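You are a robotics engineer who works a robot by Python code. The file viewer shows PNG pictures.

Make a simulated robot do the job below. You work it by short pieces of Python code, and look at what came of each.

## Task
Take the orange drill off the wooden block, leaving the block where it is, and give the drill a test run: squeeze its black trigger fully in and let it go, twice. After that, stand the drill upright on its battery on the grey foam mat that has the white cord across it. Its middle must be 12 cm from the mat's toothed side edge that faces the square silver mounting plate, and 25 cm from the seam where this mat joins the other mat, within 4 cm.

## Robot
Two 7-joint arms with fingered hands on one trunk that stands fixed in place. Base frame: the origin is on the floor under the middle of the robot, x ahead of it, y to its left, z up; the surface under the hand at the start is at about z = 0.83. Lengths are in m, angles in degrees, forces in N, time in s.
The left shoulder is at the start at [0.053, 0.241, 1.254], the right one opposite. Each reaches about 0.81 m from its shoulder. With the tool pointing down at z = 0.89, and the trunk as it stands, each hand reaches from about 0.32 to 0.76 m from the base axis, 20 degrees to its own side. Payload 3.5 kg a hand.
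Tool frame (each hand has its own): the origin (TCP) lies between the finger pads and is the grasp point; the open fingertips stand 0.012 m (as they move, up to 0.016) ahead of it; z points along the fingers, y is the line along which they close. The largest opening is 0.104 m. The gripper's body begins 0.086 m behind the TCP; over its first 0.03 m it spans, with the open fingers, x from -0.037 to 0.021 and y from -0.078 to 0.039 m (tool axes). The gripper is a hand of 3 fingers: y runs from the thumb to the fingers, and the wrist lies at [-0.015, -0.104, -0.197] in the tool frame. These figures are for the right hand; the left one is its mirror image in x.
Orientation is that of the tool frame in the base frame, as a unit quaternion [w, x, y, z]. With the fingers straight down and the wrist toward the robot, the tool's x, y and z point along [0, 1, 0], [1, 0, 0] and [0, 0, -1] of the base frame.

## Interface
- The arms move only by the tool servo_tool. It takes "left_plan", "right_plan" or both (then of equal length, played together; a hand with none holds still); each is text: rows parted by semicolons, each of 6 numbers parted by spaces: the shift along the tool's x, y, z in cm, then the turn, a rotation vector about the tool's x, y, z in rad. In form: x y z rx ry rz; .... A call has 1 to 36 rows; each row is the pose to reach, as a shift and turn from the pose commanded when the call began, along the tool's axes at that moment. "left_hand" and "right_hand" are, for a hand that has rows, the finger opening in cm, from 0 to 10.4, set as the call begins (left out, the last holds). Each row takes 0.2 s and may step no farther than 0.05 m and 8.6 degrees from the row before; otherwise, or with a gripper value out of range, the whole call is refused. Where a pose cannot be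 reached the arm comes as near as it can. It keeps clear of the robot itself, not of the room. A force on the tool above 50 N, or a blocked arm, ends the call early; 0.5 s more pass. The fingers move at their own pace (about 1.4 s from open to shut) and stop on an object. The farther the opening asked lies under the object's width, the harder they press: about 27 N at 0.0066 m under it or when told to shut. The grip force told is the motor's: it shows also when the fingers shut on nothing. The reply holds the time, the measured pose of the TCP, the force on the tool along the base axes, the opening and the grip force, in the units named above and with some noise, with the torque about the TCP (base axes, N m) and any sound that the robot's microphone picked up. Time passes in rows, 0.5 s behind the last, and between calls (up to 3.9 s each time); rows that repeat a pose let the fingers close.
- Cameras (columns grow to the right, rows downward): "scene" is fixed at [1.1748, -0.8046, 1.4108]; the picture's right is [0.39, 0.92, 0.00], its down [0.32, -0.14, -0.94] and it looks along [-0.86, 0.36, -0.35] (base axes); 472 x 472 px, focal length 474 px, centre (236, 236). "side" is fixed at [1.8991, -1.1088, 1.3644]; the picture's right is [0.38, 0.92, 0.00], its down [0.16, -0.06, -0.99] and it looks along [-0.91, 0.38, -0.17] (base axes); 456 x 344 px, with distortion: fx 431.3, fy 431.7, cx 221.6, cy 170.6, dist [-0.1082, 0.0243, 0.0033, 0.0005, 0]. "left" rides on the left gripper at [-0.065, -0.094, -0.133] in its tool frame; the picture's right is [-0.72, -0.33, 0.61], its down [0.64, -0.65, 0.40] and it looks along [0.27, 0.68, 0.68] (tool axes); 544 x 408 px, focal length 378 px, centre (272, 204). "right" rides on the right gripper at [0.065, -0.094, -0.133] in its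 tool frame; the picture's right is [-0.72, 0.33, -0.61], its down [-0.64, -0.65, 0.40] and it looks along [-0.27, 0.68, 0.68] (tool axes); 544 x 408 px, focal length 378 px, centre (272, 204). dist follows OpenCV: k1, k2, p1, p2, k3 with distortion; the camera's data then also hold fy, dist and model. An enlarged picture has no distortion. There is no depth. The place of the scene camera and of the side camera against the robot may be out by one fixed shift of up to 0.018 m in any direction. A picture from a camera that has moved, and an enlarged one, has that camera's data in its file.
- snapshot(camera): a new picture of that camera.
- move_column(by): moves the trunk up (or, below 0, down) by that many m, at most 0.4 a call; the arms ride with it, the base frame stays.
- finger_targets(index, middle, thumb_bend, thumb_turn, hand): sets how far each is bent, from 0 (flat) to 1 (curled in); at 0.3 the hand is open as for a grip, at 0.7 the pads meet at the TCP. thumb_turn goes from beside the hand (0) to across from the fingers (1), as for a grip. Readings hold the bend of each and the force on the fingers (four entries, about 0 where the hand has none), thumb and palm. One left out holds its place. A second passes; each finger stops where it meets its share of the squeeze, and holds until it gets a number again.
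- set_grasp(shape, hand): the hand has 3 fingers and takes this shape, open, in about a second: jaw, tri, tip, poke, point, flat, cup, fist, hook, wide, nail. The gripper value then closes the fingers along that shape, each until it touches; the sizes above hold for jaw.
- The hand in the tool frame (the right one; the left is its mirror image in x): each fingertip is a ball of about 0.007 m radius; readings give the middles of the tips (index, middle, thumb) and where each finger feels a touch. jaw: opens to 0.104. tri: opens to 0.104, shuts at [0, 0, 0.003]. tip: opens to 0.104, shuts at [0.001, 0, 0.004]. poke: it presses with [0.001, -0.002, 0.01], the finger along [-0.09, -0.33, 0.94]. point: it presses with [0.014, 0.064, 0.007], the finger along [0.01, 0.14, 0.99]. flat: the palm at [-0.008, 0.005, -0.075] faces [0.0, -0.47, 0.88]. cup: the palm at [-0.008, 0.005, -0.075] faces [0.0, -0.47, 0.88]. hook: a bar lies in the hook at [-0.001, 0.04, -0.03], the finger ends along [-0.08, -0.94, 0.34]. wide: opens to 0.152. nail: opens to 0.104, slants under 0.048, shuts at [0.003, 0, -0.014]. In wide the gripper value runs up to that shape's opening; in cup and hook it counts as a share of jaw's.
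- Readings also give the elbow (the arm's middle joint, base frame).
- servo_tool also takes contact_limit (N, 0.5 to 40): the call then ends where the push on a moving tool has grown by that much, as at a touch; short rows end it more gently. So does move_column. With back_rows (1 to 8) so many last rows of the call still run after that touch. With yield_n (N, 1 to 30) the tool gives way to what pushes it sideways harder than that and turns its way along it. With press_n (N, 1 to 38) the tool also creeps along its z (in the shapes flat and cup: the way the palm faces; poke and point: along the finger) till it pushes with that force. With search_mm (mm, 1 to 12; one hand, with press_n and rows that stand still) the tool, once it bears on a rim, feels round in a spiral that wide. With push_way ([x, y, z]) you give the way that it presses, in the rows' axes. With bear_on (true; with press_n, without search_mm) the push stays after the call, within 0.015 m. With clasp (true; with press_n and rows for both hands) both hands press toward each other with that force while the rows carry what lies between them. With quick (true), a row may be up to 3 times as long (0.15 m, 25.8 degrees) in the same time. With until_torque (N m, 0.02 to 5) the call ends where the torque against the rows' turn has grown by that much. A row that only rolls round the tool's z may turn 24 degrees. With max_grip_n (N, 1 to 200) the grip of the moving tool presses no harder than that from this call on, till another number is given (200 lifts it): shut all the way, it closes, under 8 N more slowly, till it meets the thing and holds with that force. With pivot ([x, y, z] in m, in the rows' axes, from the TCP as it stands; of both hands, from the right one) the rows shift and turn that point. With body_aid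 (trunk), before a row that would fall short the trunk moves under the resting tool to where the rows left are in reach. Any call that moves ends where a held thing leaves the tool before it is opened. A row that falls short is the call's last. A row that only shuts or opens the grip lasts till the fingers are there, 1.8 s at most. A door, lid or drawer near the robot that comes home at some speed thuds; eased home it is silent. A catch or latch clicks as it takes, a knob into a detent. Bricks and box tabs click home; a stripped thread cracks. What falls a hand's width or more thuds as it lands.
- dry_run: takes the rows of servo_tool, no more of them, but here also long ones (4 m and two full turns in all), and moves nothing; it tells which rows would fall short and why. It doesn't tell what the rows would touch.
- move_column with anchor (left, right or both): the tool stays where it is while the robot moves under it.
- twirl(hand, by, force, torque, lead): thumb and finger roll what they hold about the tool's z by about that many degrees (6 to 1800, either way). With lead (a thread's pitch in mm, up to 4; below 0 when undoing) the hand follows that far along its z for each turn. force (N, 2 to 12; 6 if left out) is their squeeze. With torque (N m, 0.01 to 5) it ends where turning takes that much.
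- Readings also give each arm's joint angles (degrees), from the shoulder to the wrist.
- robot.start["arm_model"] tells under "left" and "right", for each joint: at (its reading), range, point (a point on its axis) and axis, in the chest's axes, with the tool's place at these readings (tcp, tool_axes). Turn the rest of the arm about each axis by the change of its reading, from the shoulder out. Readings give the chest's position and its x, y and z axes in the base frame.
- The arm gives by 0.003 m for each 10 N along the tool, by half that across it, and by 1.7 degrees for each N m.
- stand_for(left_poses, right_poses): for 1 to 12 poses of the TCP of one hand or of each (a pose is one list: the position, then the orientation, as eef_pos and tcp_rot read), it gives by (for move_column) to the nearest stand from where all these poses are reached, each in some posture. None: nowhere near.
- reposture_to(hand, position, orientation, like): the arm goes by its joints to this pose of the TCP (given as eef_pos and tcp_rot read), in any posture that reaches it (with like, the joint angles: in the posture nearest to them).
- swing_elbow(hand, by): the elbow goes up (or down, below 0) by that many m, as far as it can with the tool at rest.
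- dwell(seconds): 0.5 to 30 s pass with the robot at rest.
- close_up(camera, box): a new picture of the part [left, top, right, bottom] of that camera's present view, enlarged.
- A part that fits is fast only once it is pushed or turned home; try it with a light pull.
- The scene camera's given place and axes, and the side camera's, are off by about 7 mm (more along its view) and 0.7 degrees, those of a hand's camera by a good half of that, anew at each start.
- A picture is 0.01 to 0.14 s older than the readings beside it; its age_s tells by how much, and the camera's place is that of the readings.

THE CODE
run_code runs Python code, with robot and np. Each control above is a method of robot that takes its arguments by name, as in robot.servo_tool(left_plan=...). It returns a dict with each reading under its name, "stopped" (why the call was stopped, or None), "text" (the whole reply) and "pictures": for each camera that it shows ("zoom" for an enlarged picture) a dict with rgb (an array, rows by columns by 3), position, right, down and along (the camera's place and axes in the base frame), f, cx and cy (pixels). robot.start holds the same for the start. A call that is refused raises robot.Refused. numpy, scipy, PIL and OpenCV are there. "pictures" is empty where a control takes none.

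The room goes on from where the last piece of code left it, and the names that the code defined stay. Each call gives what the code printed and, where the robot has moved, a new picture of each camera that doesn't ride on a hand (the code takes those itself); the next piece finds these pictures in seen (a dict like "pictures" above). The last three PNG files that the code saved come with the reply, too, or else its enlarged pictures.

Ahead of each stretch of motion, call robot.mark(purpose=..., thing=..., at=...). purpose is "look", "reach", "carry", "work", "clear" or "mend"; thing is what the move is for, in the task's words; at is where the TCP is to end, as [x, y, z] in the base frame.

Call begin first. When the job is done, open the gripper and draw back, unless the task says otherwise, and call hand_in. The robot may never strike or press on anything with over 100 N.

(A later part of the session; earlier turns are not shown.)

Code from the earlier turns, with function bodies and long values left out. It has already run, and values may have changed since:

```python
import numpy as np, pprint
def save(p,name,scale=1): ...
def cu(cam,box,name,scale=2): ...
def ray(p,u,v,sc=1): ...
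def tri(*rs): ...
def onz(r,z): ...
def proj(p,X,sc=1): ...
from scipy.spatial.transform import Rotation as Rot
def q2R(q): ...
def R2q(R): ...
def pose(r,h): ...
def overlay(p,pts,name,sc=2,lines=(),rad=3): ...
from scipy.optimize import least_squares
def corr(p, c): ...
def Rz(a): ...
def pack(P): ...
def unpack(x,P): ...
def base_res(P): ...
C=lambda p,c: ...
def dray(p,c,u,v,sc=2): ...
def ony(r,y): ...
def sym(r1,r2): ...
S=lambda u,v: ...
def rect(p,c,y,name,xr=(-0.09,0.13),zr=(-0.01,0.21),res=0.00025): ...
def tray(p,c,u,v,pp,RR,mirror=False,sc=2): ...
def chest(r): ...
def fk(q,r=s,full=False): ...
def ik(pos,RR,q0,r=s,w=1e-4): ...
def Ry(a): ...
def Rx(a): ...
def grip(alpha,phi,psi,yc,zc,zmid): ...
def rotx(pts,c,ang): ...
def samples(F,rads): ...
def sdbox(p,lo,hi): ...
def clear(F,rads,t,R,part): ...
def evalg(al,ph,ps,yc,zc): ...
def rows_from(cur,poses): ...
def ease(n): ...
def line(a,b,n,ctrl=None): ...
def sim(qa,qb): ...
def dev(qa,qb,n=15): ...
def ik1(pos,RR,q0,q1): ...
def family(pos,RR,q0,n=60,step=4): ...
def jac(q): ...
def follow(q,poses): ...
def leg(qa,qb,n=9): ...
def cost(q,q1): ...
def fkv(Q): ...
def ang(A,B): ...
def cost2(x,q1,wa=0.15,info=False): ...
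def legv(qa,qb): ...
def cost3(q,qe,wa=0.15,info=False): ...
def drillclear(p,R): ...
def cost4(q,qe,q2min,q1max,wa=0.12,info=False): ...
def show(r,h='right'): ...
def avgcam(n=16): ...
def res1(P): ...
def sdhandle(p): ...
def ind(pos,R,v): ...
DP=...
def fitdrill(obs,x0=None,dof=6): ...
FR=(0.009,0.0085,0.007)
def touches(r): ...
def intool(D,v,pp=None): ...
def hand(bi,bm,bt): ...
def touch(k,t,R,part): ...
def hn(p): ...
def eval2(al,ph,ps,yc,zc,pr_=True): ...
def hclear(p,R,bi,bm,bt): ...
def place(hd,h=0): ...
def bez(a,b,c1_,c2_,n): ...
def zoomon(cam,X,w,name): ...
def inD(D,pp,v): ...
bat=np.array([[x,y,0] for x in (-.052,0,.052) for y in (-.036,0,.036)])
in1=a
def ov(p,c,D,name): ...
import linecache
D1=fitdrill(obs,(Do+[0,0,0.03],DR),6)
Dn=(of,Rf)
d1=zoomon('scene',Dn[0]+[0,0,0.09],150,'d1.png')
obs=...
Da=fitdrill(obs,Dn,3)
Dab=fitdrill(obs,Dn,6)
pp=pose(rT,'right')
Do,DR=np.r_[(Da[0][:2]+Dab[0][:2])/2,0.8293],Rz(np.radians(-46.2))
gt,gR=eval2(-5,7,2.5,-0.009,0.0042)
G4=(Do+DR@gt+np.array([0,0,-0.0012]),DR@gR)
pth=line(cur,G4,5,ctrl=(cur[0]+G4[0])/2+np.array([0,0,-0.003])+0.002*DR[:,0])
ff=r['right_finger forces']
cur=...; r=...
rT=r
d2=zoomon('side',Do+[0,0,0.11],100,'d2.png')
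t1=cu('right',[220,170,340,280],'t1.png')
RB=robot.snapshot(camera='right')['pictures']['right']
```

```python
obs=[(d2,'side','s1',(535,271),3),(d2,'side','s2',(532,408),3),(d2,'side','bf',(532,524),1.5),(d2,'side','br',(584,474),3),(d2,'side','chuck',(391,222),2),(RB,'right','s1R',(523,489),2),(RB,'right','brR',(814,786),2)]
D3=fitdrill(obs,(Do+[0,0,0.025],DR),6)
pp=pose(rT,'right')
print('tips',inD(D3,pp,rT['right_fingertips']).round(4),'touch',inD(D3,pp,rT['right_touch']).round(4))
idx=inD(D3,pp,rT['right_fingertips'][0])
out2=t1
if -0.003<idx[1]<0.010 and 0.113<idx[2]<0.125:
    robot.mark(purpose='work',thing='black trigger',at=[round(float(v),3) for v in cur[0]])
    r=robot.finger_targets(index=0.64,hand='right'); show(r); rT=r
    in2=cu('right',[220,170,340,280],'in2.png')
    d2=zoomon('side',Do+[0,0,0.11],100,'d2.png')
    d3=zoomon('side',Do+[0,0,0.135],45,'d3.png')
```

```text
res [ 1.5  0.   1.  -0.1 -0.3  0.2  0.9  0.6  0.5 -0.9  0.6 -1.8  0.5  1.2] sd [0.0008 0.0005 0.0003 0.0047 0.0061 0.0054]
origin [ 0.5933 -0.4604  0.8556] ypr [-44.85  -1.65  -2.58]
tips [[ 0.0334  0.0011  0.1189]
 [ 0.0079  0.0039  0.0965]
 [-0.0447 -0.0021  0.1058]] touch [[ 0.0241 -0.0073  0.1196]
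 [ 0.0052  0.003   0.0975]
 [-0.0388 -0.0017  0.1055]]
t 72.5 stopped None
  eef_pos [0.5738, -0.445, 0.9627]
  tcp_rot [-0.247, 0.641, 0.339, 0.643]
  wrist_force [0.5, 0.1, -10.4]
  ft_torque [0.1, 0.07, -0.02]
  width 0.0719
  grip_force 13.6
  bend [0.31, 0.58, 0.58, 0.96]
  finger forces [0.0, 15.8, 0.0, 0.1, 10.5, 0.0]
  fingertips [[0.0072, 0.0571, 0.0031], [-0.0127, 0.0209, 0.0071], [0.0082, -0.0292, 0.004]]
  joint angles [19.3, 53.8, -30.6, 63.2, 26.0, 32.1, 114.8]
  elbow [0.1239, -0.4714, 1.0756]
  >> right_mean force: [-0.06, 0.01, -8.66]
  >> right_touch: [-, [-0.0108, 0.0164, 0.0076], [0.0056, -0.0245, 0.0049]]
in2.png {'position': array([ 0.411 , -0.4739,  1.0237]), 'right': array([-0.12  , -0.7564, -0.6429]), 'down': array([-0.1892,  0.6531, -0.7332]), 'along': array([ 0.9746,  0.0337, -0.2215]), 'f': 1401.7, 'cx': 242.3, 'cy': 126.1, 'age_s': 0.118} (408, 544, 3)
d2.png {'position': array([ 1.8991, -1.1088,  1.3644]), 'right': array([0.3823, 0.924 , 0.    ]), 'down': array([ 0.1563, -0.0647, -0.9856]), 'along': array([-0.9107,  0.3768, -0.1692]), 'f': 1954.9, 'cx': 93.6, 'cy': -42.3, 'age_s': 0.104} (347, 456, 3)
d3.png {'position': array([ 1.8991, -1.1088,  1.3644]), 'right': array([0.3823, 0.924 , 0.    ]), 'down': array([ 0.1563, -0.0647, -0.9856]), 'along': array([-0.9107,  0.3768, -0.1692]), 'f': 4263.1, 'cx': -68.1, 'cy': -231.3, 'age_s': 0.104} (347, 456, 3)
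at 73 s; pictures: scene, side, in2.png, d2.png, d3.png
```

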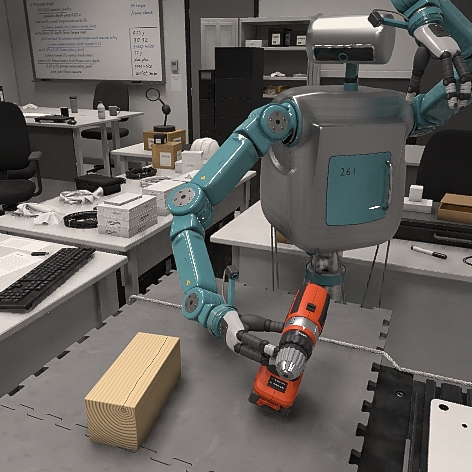

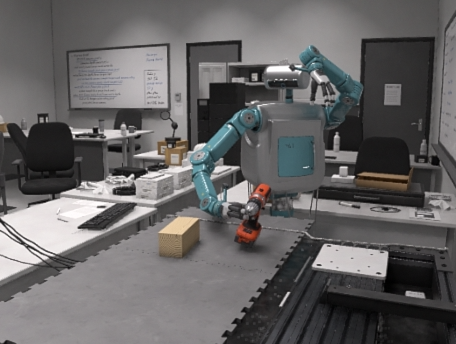

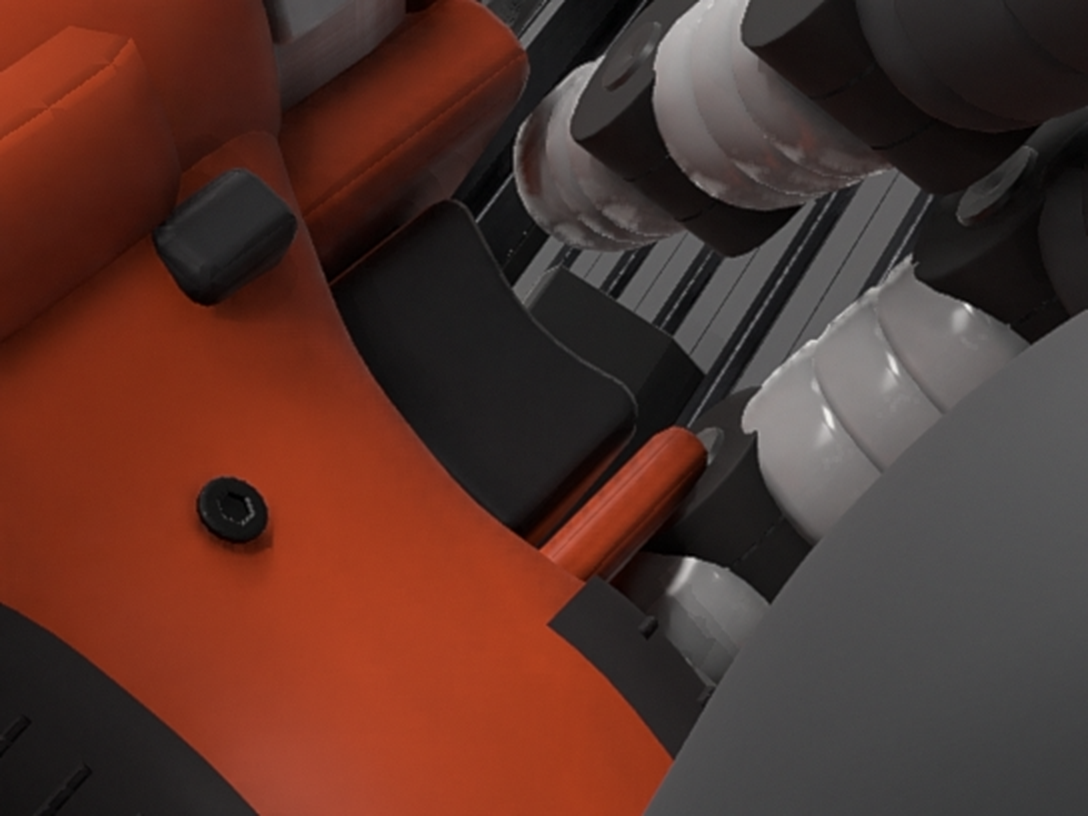

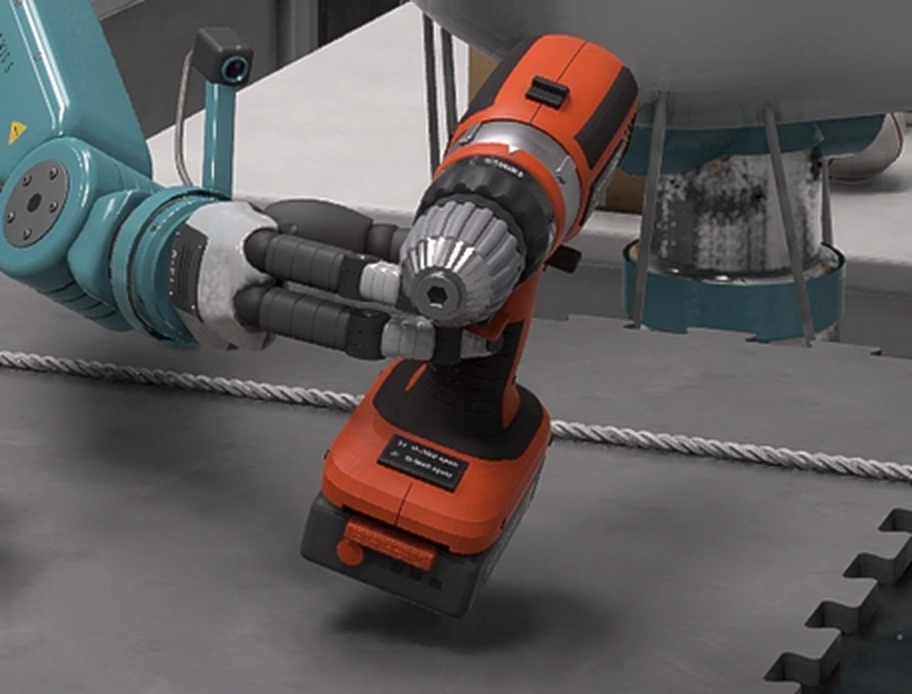

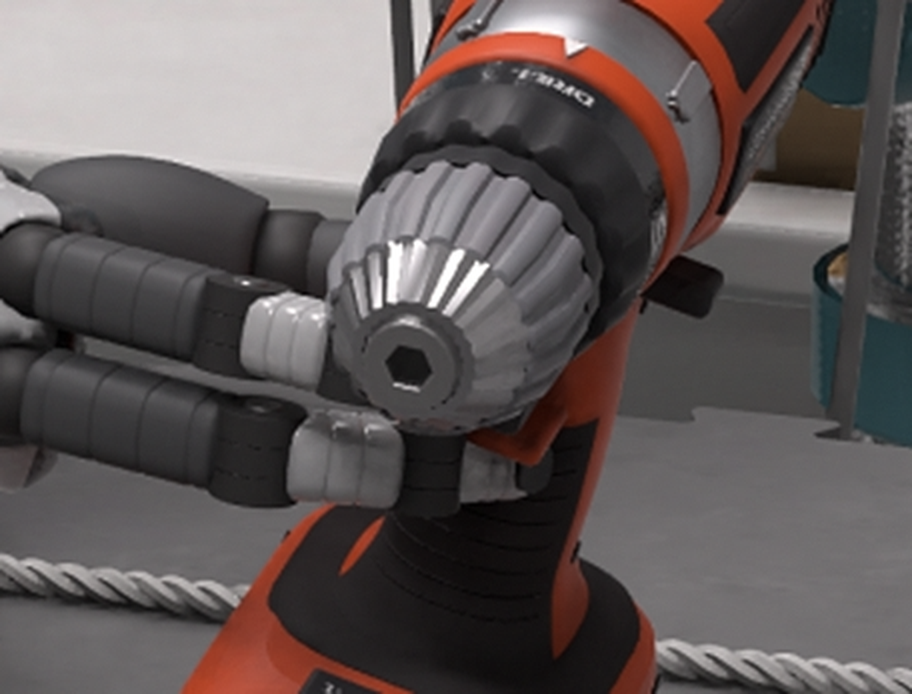

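```python
in2=cu('right',[220,170,340,280],'in2.png')
d2=zoomon('side',Do+[0,0,0.11],100,'d2.png')
r=robot.snapshot(camera='right'); RB=r['pictures']['right']; save(RB,'RB.png',2); print(r['text'])
```

```text
in2.png {'position': array([ 0.411 , -0.4739,  1.0237]), 'right': array([-0.12  , -0.7564, -0.6429]), 'down': array([-0.1892,  0.6531, -0.7332]), 'along': array([ 0.9746,  0.0337, -0.2215]), 'f': 1401.7, 'cx': 242.3, 'cy': 126.1, 'age_s': 0.118} (408, 544, 3)
d2.png {'position': array([ 1.8991, -1.1088,  1.3644]), 'right': array([0.3823, 0.924 , 0.    ]), 'down': array([ 0.1563, -0.0647, -0.9856]), 'along': array([-0.9107,  0.3768, -0.1692]), 'f': 1954.9, 'cx': 93.6, 'cy': -42.3, 'age_s': 0.104} (347, 456, 3)
taken
at 73 s; pictures: in2.png, d2.png, RB.png
```

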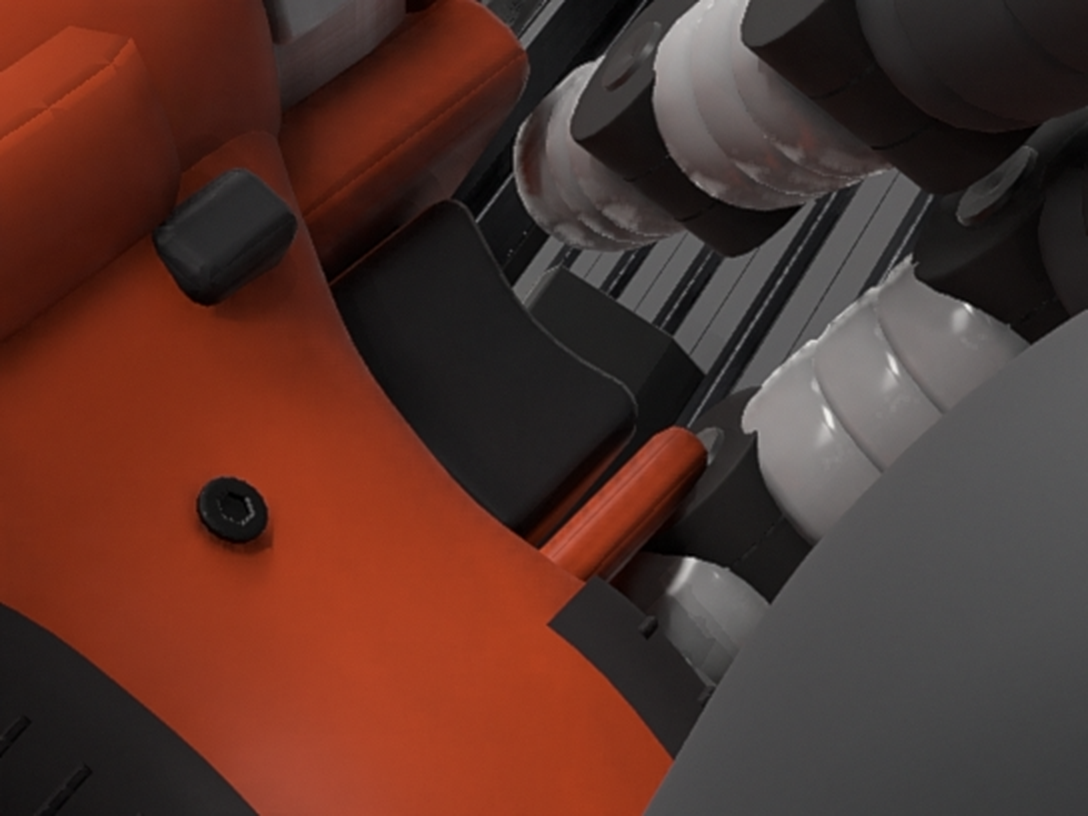

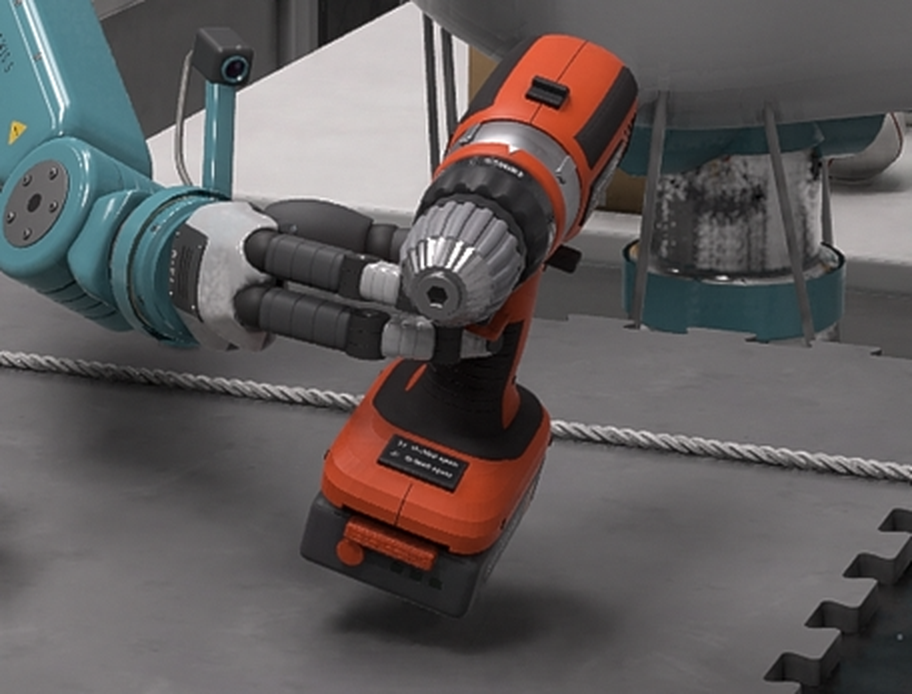

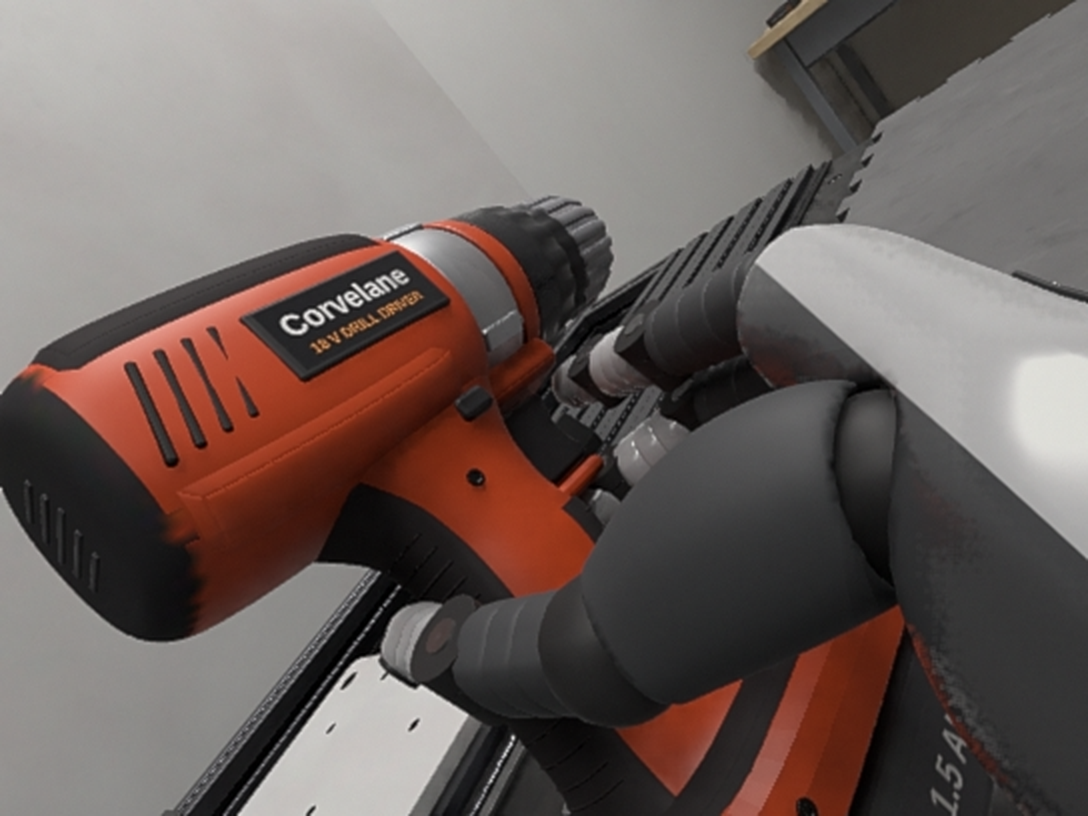

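```python
d1=zoomon('scene',Do+[0,0,0.11],160,'d1.png')
obs=[(d2,'side','chuck',(436,295),1.5),(d2,'side','s2',(513,380),3),(d2,'side','br',(552,437),3),(d2,'side','bfR',(328,453),3),(RB,'right','s1R',(476,478),1.5),(RB,'right','brR',(807,808),2),(in2,'right','s1R',(233,510),5)]
D4=fitdrill(obs,(Do+[0,0,0.025],DR),6)
pp=pose(rT,'right')
print('tips',inD(D4,pp,rT['right_fingertips']).round(4),'touch',inD(D4,pp,rT['right_touch'][1:]).round(4))
print('sole z',((D4[0]+bat@D4[1].T)[:,2]-0.8293).round(4))
t_=(pp[0]-D4[0])@D4[1];R_=D4[1].T@pp[1]; print(t_,R_.round(3))
for b in (0.31,0.35,0.39,0.43,0.47,0.51):
    I=hand(b,0,0)[0]; print(b,(t_+R_@I[3]).round(4),[ (p,round(clear(I,FR,t_,R_,p)[0]*1e3,1)) for p in ('trig','trigin','ulip','lip','handle')])
print('rel rot',Rot.from_matrix(D3[1].T@D4[1]).as_rotvec()*57.3)
ov(d1,'scene',D4,'o1.png');ov(d2,'side',D4,'o2.png');ov(in2,'right',D4,'o3.png')
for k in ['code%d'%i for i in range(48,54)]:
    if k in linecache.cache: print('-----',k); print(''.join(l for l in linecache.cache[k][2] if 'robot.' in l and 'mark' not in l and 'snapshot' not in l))
```

```text
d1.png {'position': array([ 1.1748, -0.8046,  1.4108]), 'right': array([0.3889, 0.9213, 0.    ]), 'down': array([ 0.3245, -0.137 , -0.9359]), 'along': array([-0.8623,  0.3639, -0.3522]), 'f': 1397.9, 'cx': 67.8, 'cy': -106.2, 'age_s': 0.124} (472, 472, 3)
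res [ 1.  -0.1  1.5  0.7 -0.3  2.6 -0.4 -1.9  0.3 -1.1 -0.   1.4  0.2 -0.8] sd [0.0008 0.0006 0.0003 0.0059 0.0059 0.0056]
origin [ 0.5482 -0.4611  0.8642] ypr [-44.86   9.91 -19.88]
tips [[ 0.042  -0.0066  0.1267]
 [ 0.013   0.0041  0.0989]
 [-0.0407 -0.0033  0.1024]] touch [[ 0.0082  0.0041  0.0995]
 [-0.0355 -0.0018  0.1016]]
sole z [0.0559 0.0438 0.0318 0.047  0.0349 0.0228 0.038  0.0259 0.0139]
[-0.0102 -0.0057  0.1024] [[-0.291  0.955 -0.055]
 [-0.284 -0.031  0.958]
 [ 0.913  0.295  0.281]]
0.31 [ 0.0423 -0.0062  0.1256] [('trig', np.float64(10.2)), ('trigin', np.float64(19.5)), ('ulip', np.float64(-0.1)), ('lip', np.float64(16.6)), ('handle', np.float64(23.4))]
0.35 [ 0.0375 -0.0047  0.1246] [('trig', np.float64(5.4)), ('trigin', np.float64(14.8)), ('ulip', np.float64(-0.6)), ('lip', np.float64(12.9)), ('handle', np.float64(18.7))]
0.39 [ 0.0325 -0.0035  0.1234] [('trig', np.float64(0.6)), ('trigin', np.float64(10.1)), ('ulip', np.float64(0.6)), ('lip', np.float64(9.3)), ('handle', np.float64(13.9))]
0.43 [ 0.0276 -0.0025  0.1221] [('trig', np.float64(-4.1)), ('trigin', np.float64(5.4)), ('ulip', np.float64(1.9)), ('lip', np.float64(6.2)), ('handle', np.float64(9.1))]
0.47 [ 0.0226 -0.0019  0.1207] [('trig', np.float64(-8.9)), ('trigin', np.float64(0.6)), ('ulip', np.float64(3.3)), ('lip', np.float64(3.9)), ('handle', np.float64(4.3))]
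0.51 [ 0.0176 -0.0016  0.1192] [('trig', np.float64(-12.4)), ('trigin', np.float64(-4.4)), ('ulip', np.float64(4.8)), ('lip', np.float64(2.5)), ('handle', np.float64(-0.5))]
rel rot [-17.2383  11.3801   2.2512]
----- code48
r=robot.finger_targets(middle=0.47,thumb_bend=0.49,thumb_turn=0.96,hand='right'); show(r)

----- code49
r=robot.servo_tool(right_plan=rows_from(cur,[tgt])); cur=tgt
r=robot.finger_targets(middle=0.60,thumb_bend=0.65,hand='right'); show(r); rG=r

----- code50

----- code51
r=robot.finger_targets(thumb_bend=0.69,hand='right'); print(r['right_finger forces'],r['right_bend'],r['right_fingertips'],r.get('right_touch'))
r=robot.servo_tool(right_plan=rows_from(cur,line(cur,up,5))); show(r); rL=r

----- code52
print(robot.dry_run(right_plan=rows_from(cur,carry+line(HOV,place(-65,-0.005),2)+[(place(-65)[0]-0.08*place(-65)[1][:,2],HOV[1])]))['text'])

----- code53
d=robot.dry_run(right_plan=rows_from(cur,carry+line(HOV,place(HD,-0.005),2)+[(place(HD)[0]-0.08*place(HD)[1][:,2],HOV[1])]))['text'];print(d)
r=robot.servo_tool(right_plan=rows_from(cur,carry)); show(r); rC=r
at 73 s; pictures: o1.png, o2.png, o3.png
```

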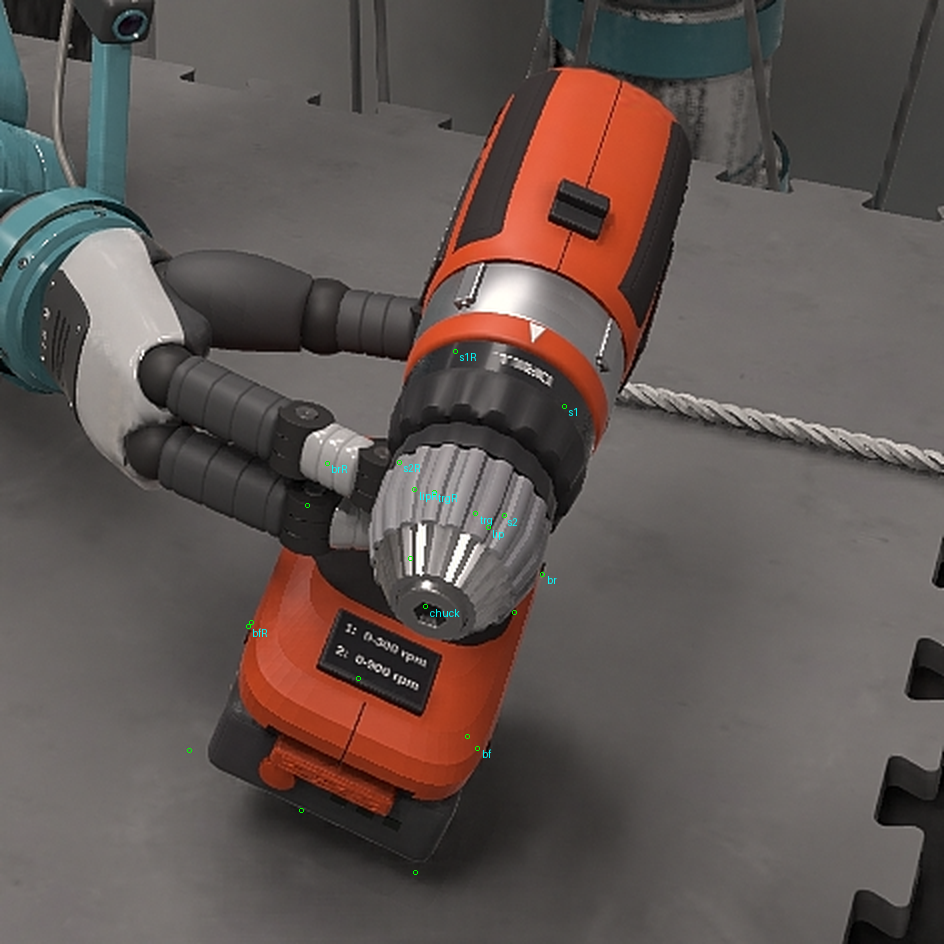

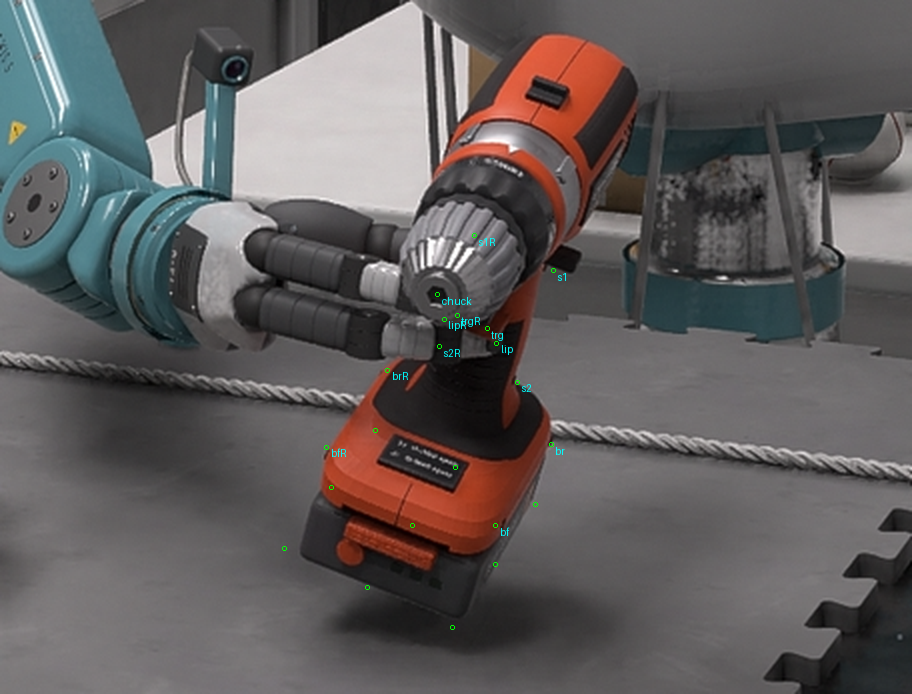

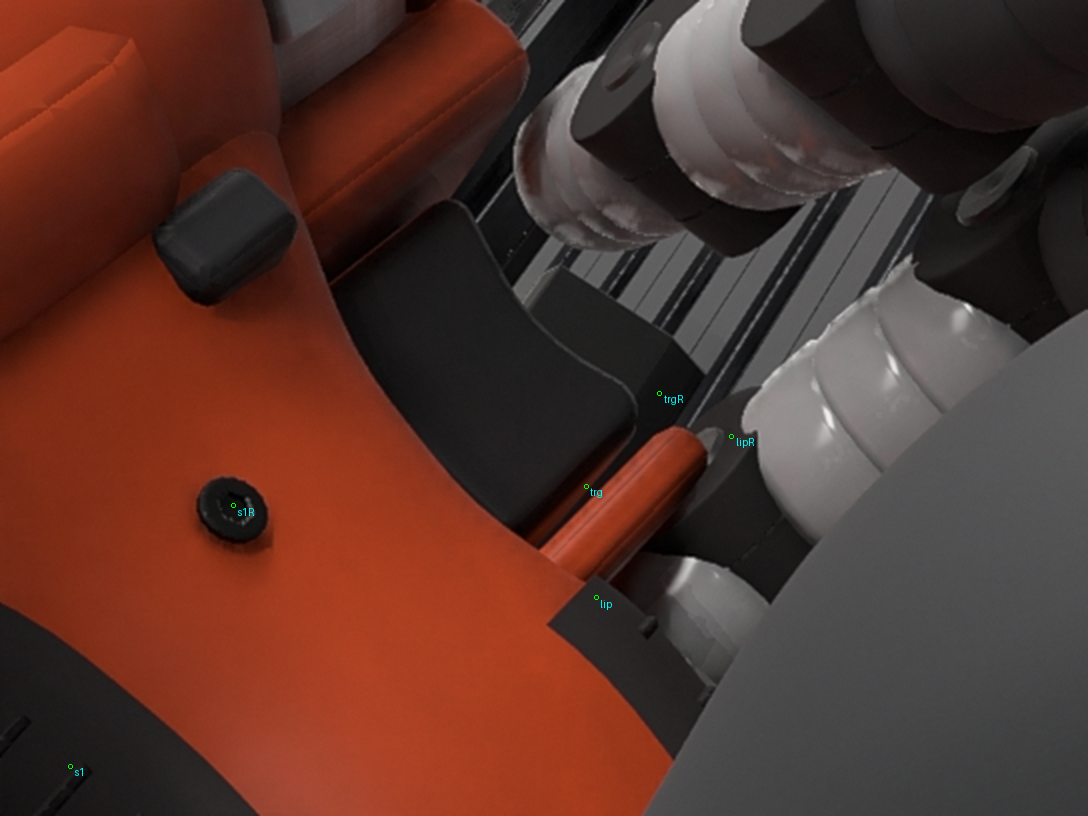

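```python
robot.mark(purpose='work',thing='black trigger',at=[round(float(v),3) for v in cur[0]])
r=robot.finger_targets(index=0.68,hand='right'); show(r); rT=r
in2=cu('right',[220,170,340,280],'in2.png')
d2=zoomon('side',Do+[0,0,0.11],100,'d2.png')
RB=robot.snapshot(camera='right')['pictures']['right']; save(RB,'RB.png',2)
```

```text
t 73.6 stopped None
  eef_pos [0.5738, -0.445, 0.9628]
  tcp_rot [-0.247, 0.641, 0.339, 0.643]
  wrist_force [-0.2, 0.1, -9.1]
  ft_torque [0.04, 0.05, 0.01]
  width 0.0527
  grip_force 17.7
  bend [0.46, 0.58, 0.57, 1.0]
  finger forces [6.9, 13.6, 0.0, 0.0, 14.9, 0.0]
  fingertips [[0.0106, 0.0334, 0.0085], [-0.0123, 0.0213, 0.0066], [-0.0048, -0.0338, 0.0038]]
  joint angles [19.4, 53.8, -30.6, 63.2, 26.0, 32.2, 114.8]
  elbow [0.1239, -0.4714, 1.0756]
  >> right_mean force: [0.0, -0.03, -8.87]
  >> right_touch: [[0.0111, 0.0283, 0.0075], [-0.01, 0.0177, 0.0092], [-0.0052, -0.0282, 0.0044]]
  >> heard: click
in2.png {'position': array([ 0.411 , -0.4739,  1.0236]), 'right': array([-0.1193, -0.7565, -0.643 ]), 'down': array([-0.1887,  0.6531, -0.7334]), 'along': array([ 0.9748,  0.0339, -0.2207]), 'f': 1401.7, 'cx': 242.3, 'cy': 126.1, 'age_s': 0.118} (408, 544, 3)
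d2.png {'position': array([ 1.8991, -1.1088,  1.3644]), 'right': array([0.3823, 0.924 , 0.    ]), 'down': array([ 0.1563, -0.0647, -0.9856]), 'along': array([-0.9107,  0.3768, -0.1692]), 'f': 1954.9, 'cx': 93.6, 'cy': -42.3, 'age_s': 0.123} (347, 456, 3)
at 75 s; pictures: scene, side, in2.png, d2.png, RB.png
```

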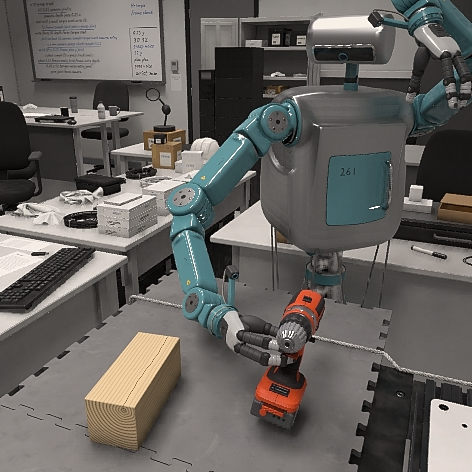

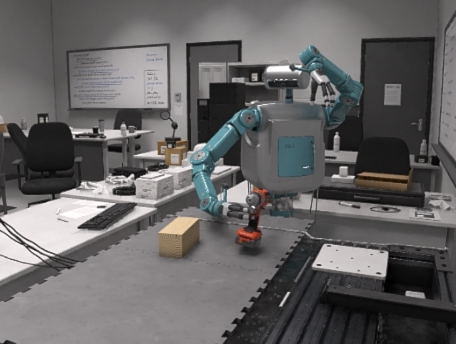

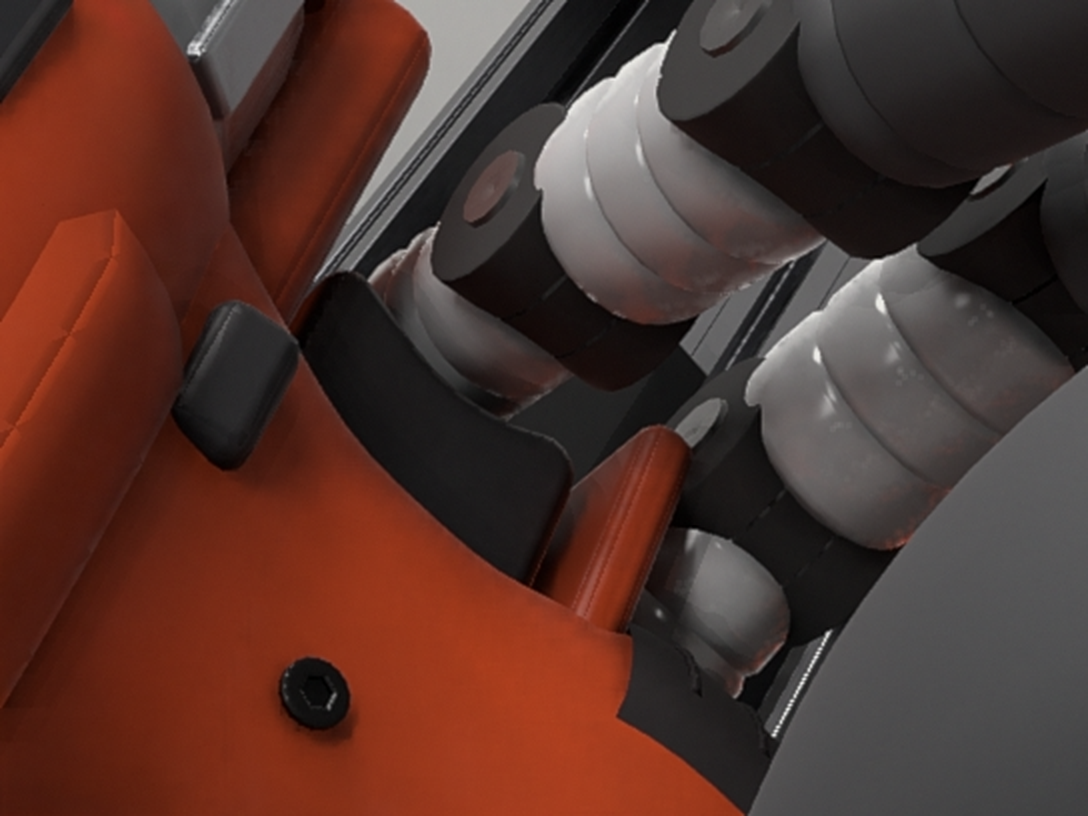

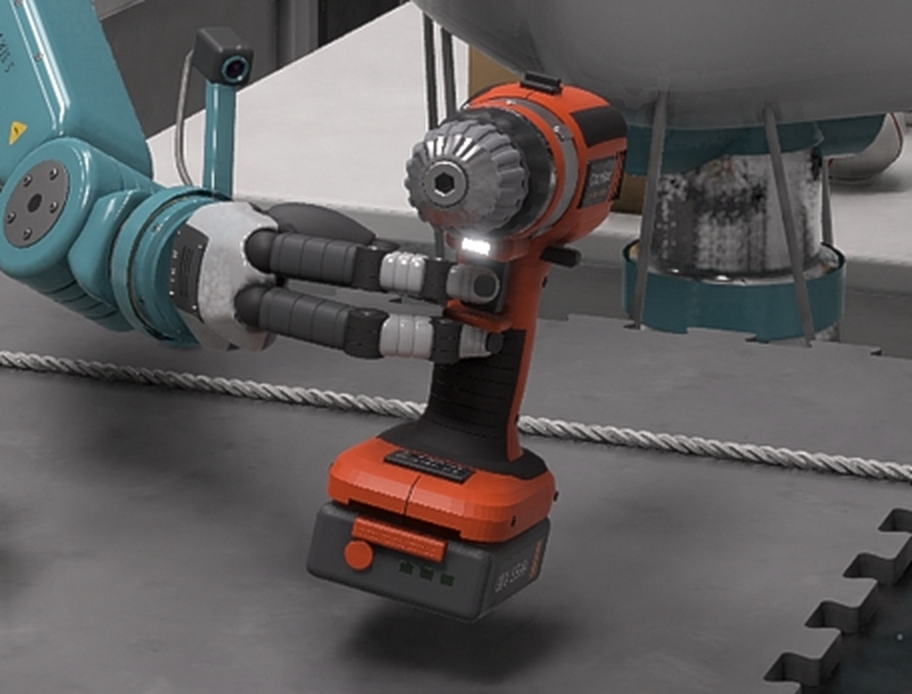

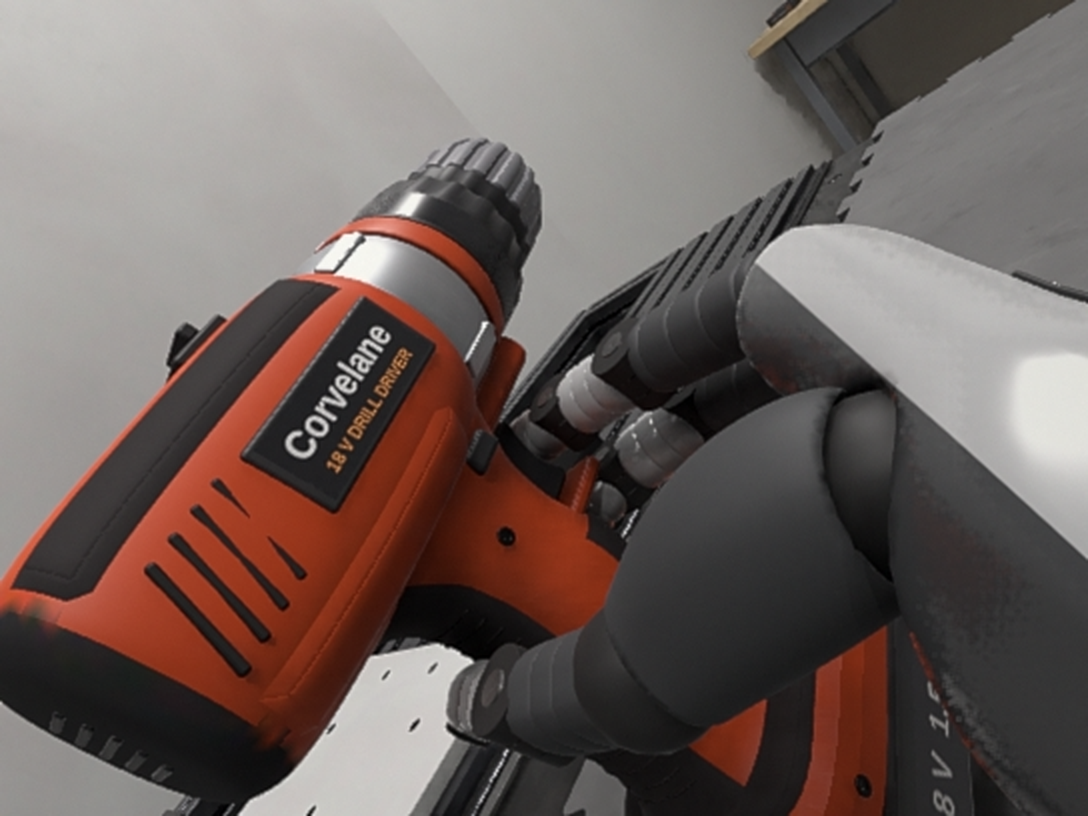

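```python
obs=[(d2,'side','chuck',(443,183),1.5),(d2,'side','s2',(519,419),3),(d2,'side','br',(556,495),2),(d2,'side','bf',(514,521),2),(d2,'side','bfR',(331,467),3),(RB,'right','s1R',(507,536),1.5),(RB,'right','brR',(863,785),2),(in2,'right','s1R',(315,693),5)]
D5=fitdrill(obs,(Do+[0,0,0.025],DR),6)
pp=pose(rT,'right')
print('tips',inD(D5,pp,rT['right_fingertips']).round(4),'touch',inD(D5,pp,rT['right_touch']).round(4))
print('sole z',((D5[0]+bat@D5[1].T)[:,2]-0.8293).round(4))
def onplane(pic,D,uv,y):
    p=C(pic,'right'); d=p['along']+p['right']*(uv[0]/2-p['cx'])/p['f']+p['down']*(uv[1]/2-p['cy'])/p['f']
    o=(p['position']-D[0])@D[1]; d=d@D[1]; s=(y-o[1])/d[1]; return (o+s*d)*1e3
for nm,pic,D_,tc,tt,lp,sc in [('out72',out2,D3,(672,305),(512,98),(745,360),(408,552)),('in1',in1,D1,(530,520),(338,324),(640,482),(279,607)),('in2',in2,D5,(570,465),(357,274),(680,432),(315,693))]:
    print(nm,'low',onplane(pic,D_,tc,-0.006).round(1),'top',onplane(pic,D_,tt,-0.006).round(1),'lip',onplane(pic,D_,lp,-0.010).round(1),'screw',onplane(pic,D_,sc,-0.0167).round(1))
in2b=cu('right',[220,170,340,280],'in2b.png')
d3=zoomon('side',Do+[0,0,0.135],45,'d3.png')
```

```text
res [ 1.3 -0.8  0.9 -0.3  1.2  0.3 -2.1  0.2  0.9 -1.  -2.4 -3.8 -0.5  1.4
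  3.4  2.3] sd [0.0006 0.0005 0.0002 0.0042 0.0045 0.0054]
origin [ 0.5837 -0.4735  0.8563] ypr [-42.68  -9.23 -11.27]
tips [[ 0.0243  0.0007  0.1207]
 [ 0.0114  0.0018  0.0982]
 [-0.0432 -0.0043  0.107 ]] touch [[ 0.0193 -0.0005  0.1212]
 [ 0.0078  0.0039  0.101 ]
 [-0.0377 -0.0035  0.1065]]
sole z [0.0256 0.0186 0.0117 0.0339 0.027  0.02   0.0423 0.0353 0.0284]
out72 low [ 22.6  -6.  111.6] top [ 25.6  -6.  130.1] lip [ 20.1 -10.  106.3] screw [-17.5 -16.7 122.3]
in1 low [ 14.9  -6.  111.5] top [ 17.5  -6.  130.3] lip [ 20.8 -10.  107.1] screw [-16.7 -16.7 122.6]
in2 low [ 15.7  -6.  111. ] top [ 19.4  -6.  130. ] lip [ 20.2 -10.  105.8] screw [-16.6 -16.7 123.7]
in2b.png {'position': array([ 0.4111, -0.4739,  1.0237]), 'right': array([-0.1197, -0.7561, -0.6433]), 'down': array([-0.1892,  0.6535, -0.7329]), 'along': array([ 0.9746,  0.0341, -0.2214]), 'f': 1401.7, 'cx': 242.3, 'cy': 126.1, 'age_s': 0.098} (408, 544, 3)
d3.png {'position': array([ 1.8991, -1.1088,  1.3644]), 'right': array([0.3823, 0.924 , 0.    ]), 'down': array([ 0.1563, -0.0647, -0.9856]), 'along': array([-0.9107,  0.3768, -0.1692]), 'f': 4263.1, 'cx': -68.1, 'cy': -231.3, 'age_s': 0.106} (347, 456, 3)
at 77 s; pictures: in2b.png, d3.png
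```

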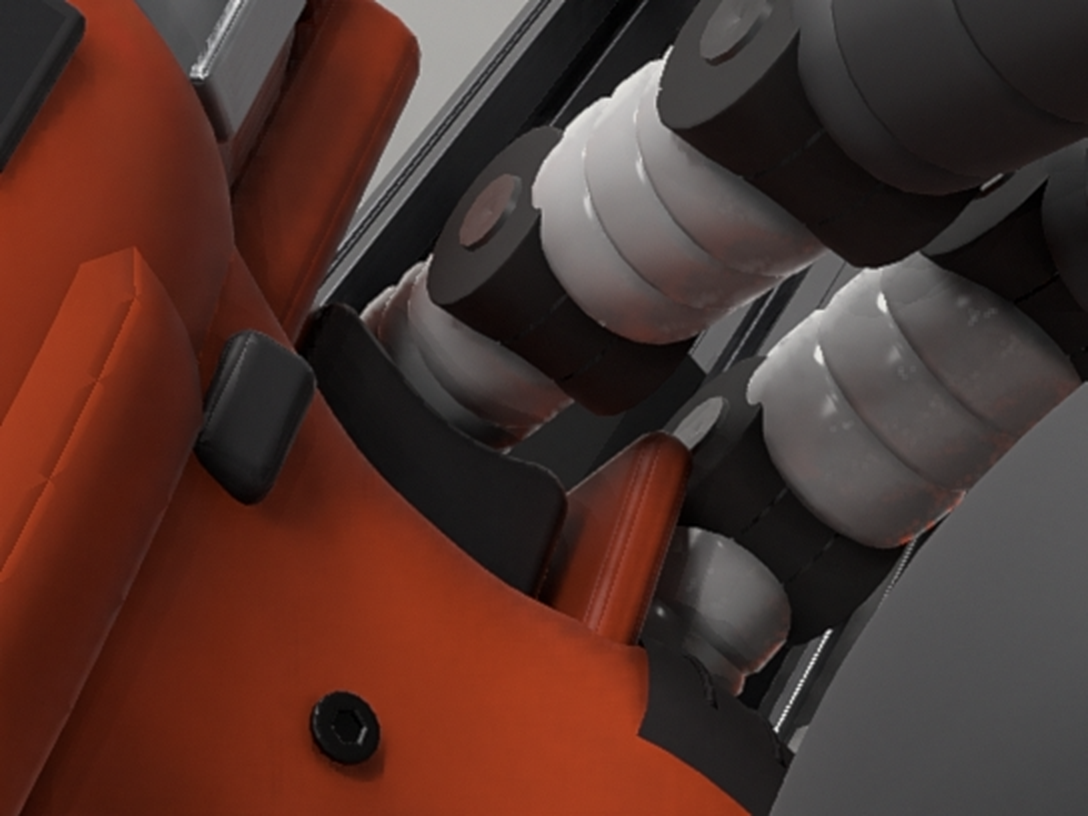

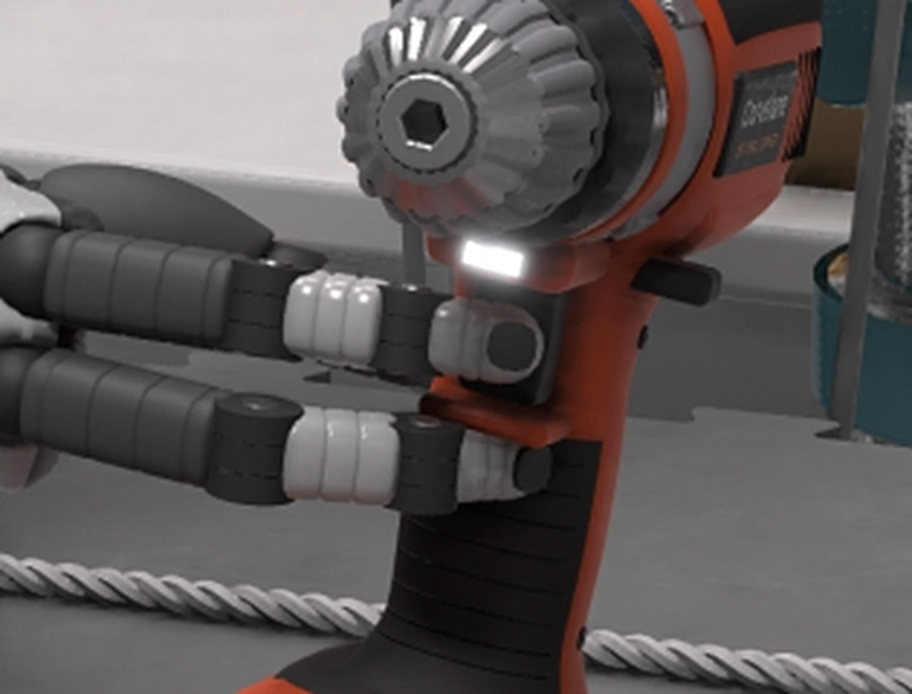

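```python
obs=[(d3,'side','chuck',(425,123),3),(d3,'side','s2',(582,636),4),(d3,'side','s1',(641,337),4),(in2b,'right','s1R',(346,728),4)]
x0=D5
def fitp(obs,x0,sd):
    def T(x): return x0[0]+x[:3],Rot.from_rotvec(x[3:]).as_matrix()@x0[1]
    mt=inD(x0,pp,rT['right_fingertips'][1]); mw=x0[0]+x0[1]@mt
    def f(x):
        o,R=T(x);return np.concatenate([(proj(C(p,c),o+R@DP[k],2)-np.array(uv))/sg for p,c,k,uv,sg in obs]+[(o+R@mt-mw)/sd])
    so=least_squares(f,np.zeros(6),x_scale=0.01);o,R=T(so.x);print(so.fun.round(1),o,Rot.from_matrix(R).as_euler('ZYX',degrees=True).round(1));return o,R
D6=fitp(obs,D5,0.001)
for nm,pic,D_,tc,tt,lp,sc in [('in2b',in2b,D6,(565,492),(349,307),(678,438),(346,728))]:
    print(nm,'low',onplane(pic,D_,tc,-0.006).round(1),'top',onplane(pic,D_,tt,-0.006).round(1),'lip',onplane(pic,D_,lp,-0.010).round(1),'screw',onplane(pic,D_,sc,-0.0167).round(1))
print('sole z',((D6[0]+bat@D6[1].T)[:,2]-0.8293).round(4))
in2c=cu('right',[220,170,340,280],'in2c.png')
```

```text
[ 0.  -0.3  0.2 -0.4  2.8  0.4  0.6 -0.6 -2.5 -0.2 -0.9] [ 0.5807 -0.4743  0.8556] [-42.2  -9.2 -11.7]
in2b low [ 14.  -6. 112.] top [ 17.2  -6.  130.7] lip [ 20.  -10.  107.3] screw [-16.9 -16.7 122.6]
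sole z [0.0252 0.018  0.0108 0.0335 0.0263 0.0191 0.0418 0.0346 0.0273]
in2c.png {'position': array([ 0.4111, -0.4739,  1.0237]), 'right': array([-0.1197, -0.7561, -0.6433]), 'down': array([-0.1892,  0.6535, -0.7329]), 'along': array([ 0.9746,  0.0341, -0.2214]), 'f': 1401.7, 'cx': 242.3, 'cy': 126.1, 'age_s': 0.126} (408, 544, 3)
at 79 s; pictures: in2c.png
```

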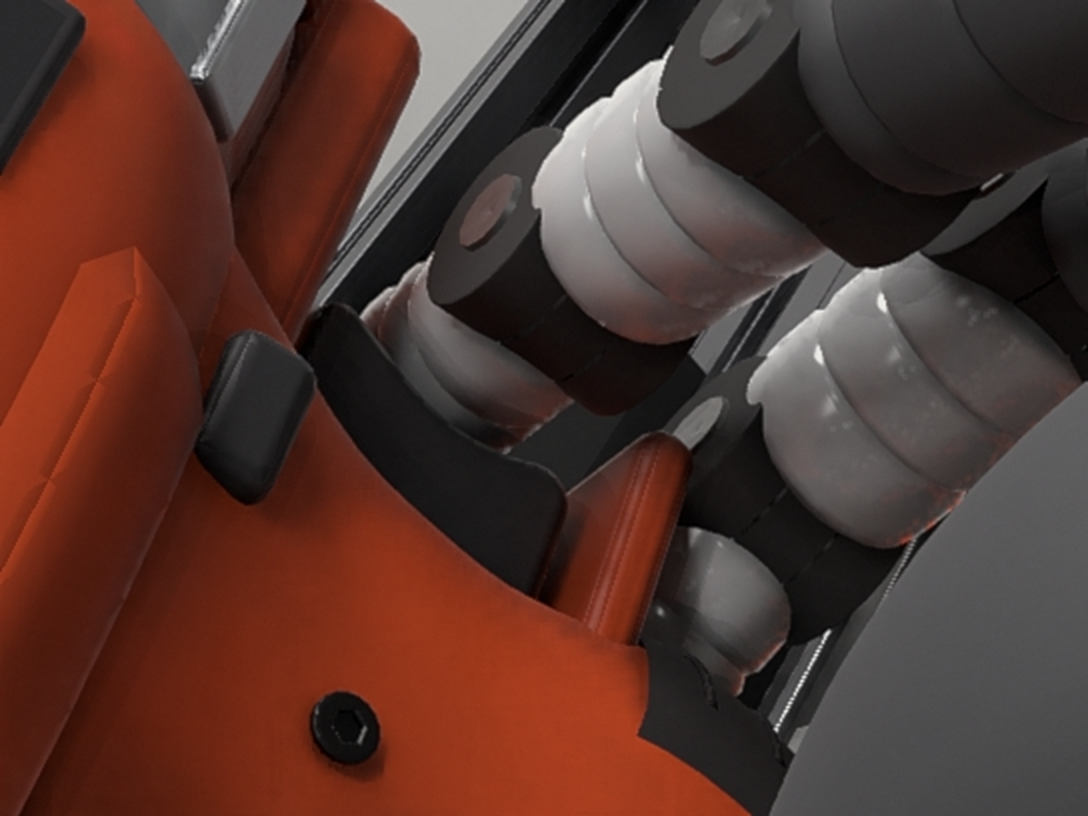

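```python
robot.mark(purpose='work',thing='black trigger',at=[round(float(v),3) for v in cur[0]])
r=robot.finger_targets(index=0.27,hand='right'); show(r); rT=r
t1=cu('right',[220,170,340,280],'t1.png')
d2=zoomon('side',Do+[0,0,0.11],100,'d2.png')
RB=robot.snapshot(camera='right')['pictures']['right']; save(RB,'RB.png',2)
```

```text
t 80.4 stopped None
  eef_pos [0.5738, -0.4449, 0.9627]
  tcp_rot [-0.247, 0.641, 0.339, 0.643]
  wrist_force [-0.2, -0.6, -9.3]
  ft_torque [0.08, 0.15, -0.02]
  width 0.0703
  grip_force 11.4
  bend [0.32, 0.56, 0.57, 0.99]
  finger forces [0.0, 13.8, 0.1, 0.0, 8.0, 0.0]
  fingertips [[0.01, 0.0558, 0.0036], [-0.0124, 0.0227, 0.0071], [0.0021, -0.0287, 0.0042]]
  joint angles [19.4, 53.8, -30.6, 63.2, 26.0, 32.1, 114.8]
  elbow [0.1239, -0.4714, 1.0756]
  >> right_mean force: [0.07, -0.12, -8.72]
  >> right_touch: [-, [-0.01, 0.0196, 0.0075], [0.0008, -0.0237, 0.0044]]
t1.png {'position': array([ 0.4111, -0.4739,  1.0237]), 'right': array([-0.1198, -0.756 , -0.6435]), 'down': array([-0.1893,  0.6537, -0.7327]), 'along': array([ 0.9746,  0.034 , -0.2215]), 'f': 1401.7, 'cx': 242.3, 'cy': 126.1, 'age_s': 0.109} (408, 544, 3)
d2.png {'position': array([ 1.8991, -1.1088,  1.3644]), 'right': array([0.3823, 0.924 , 0.    ]), 'down': array([ 0.1563, -0.0647, -0.9856]), 'along': array([-0.9107,  0.3768, -0.1692]), 'f': 1954.9, 'cx': 93.6, 'cy': -42.3, 'age_s': 0.129} (347, 456, 3)
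at 80 s; pictures: scene, side, t1.png, d2.png, RB.png
```

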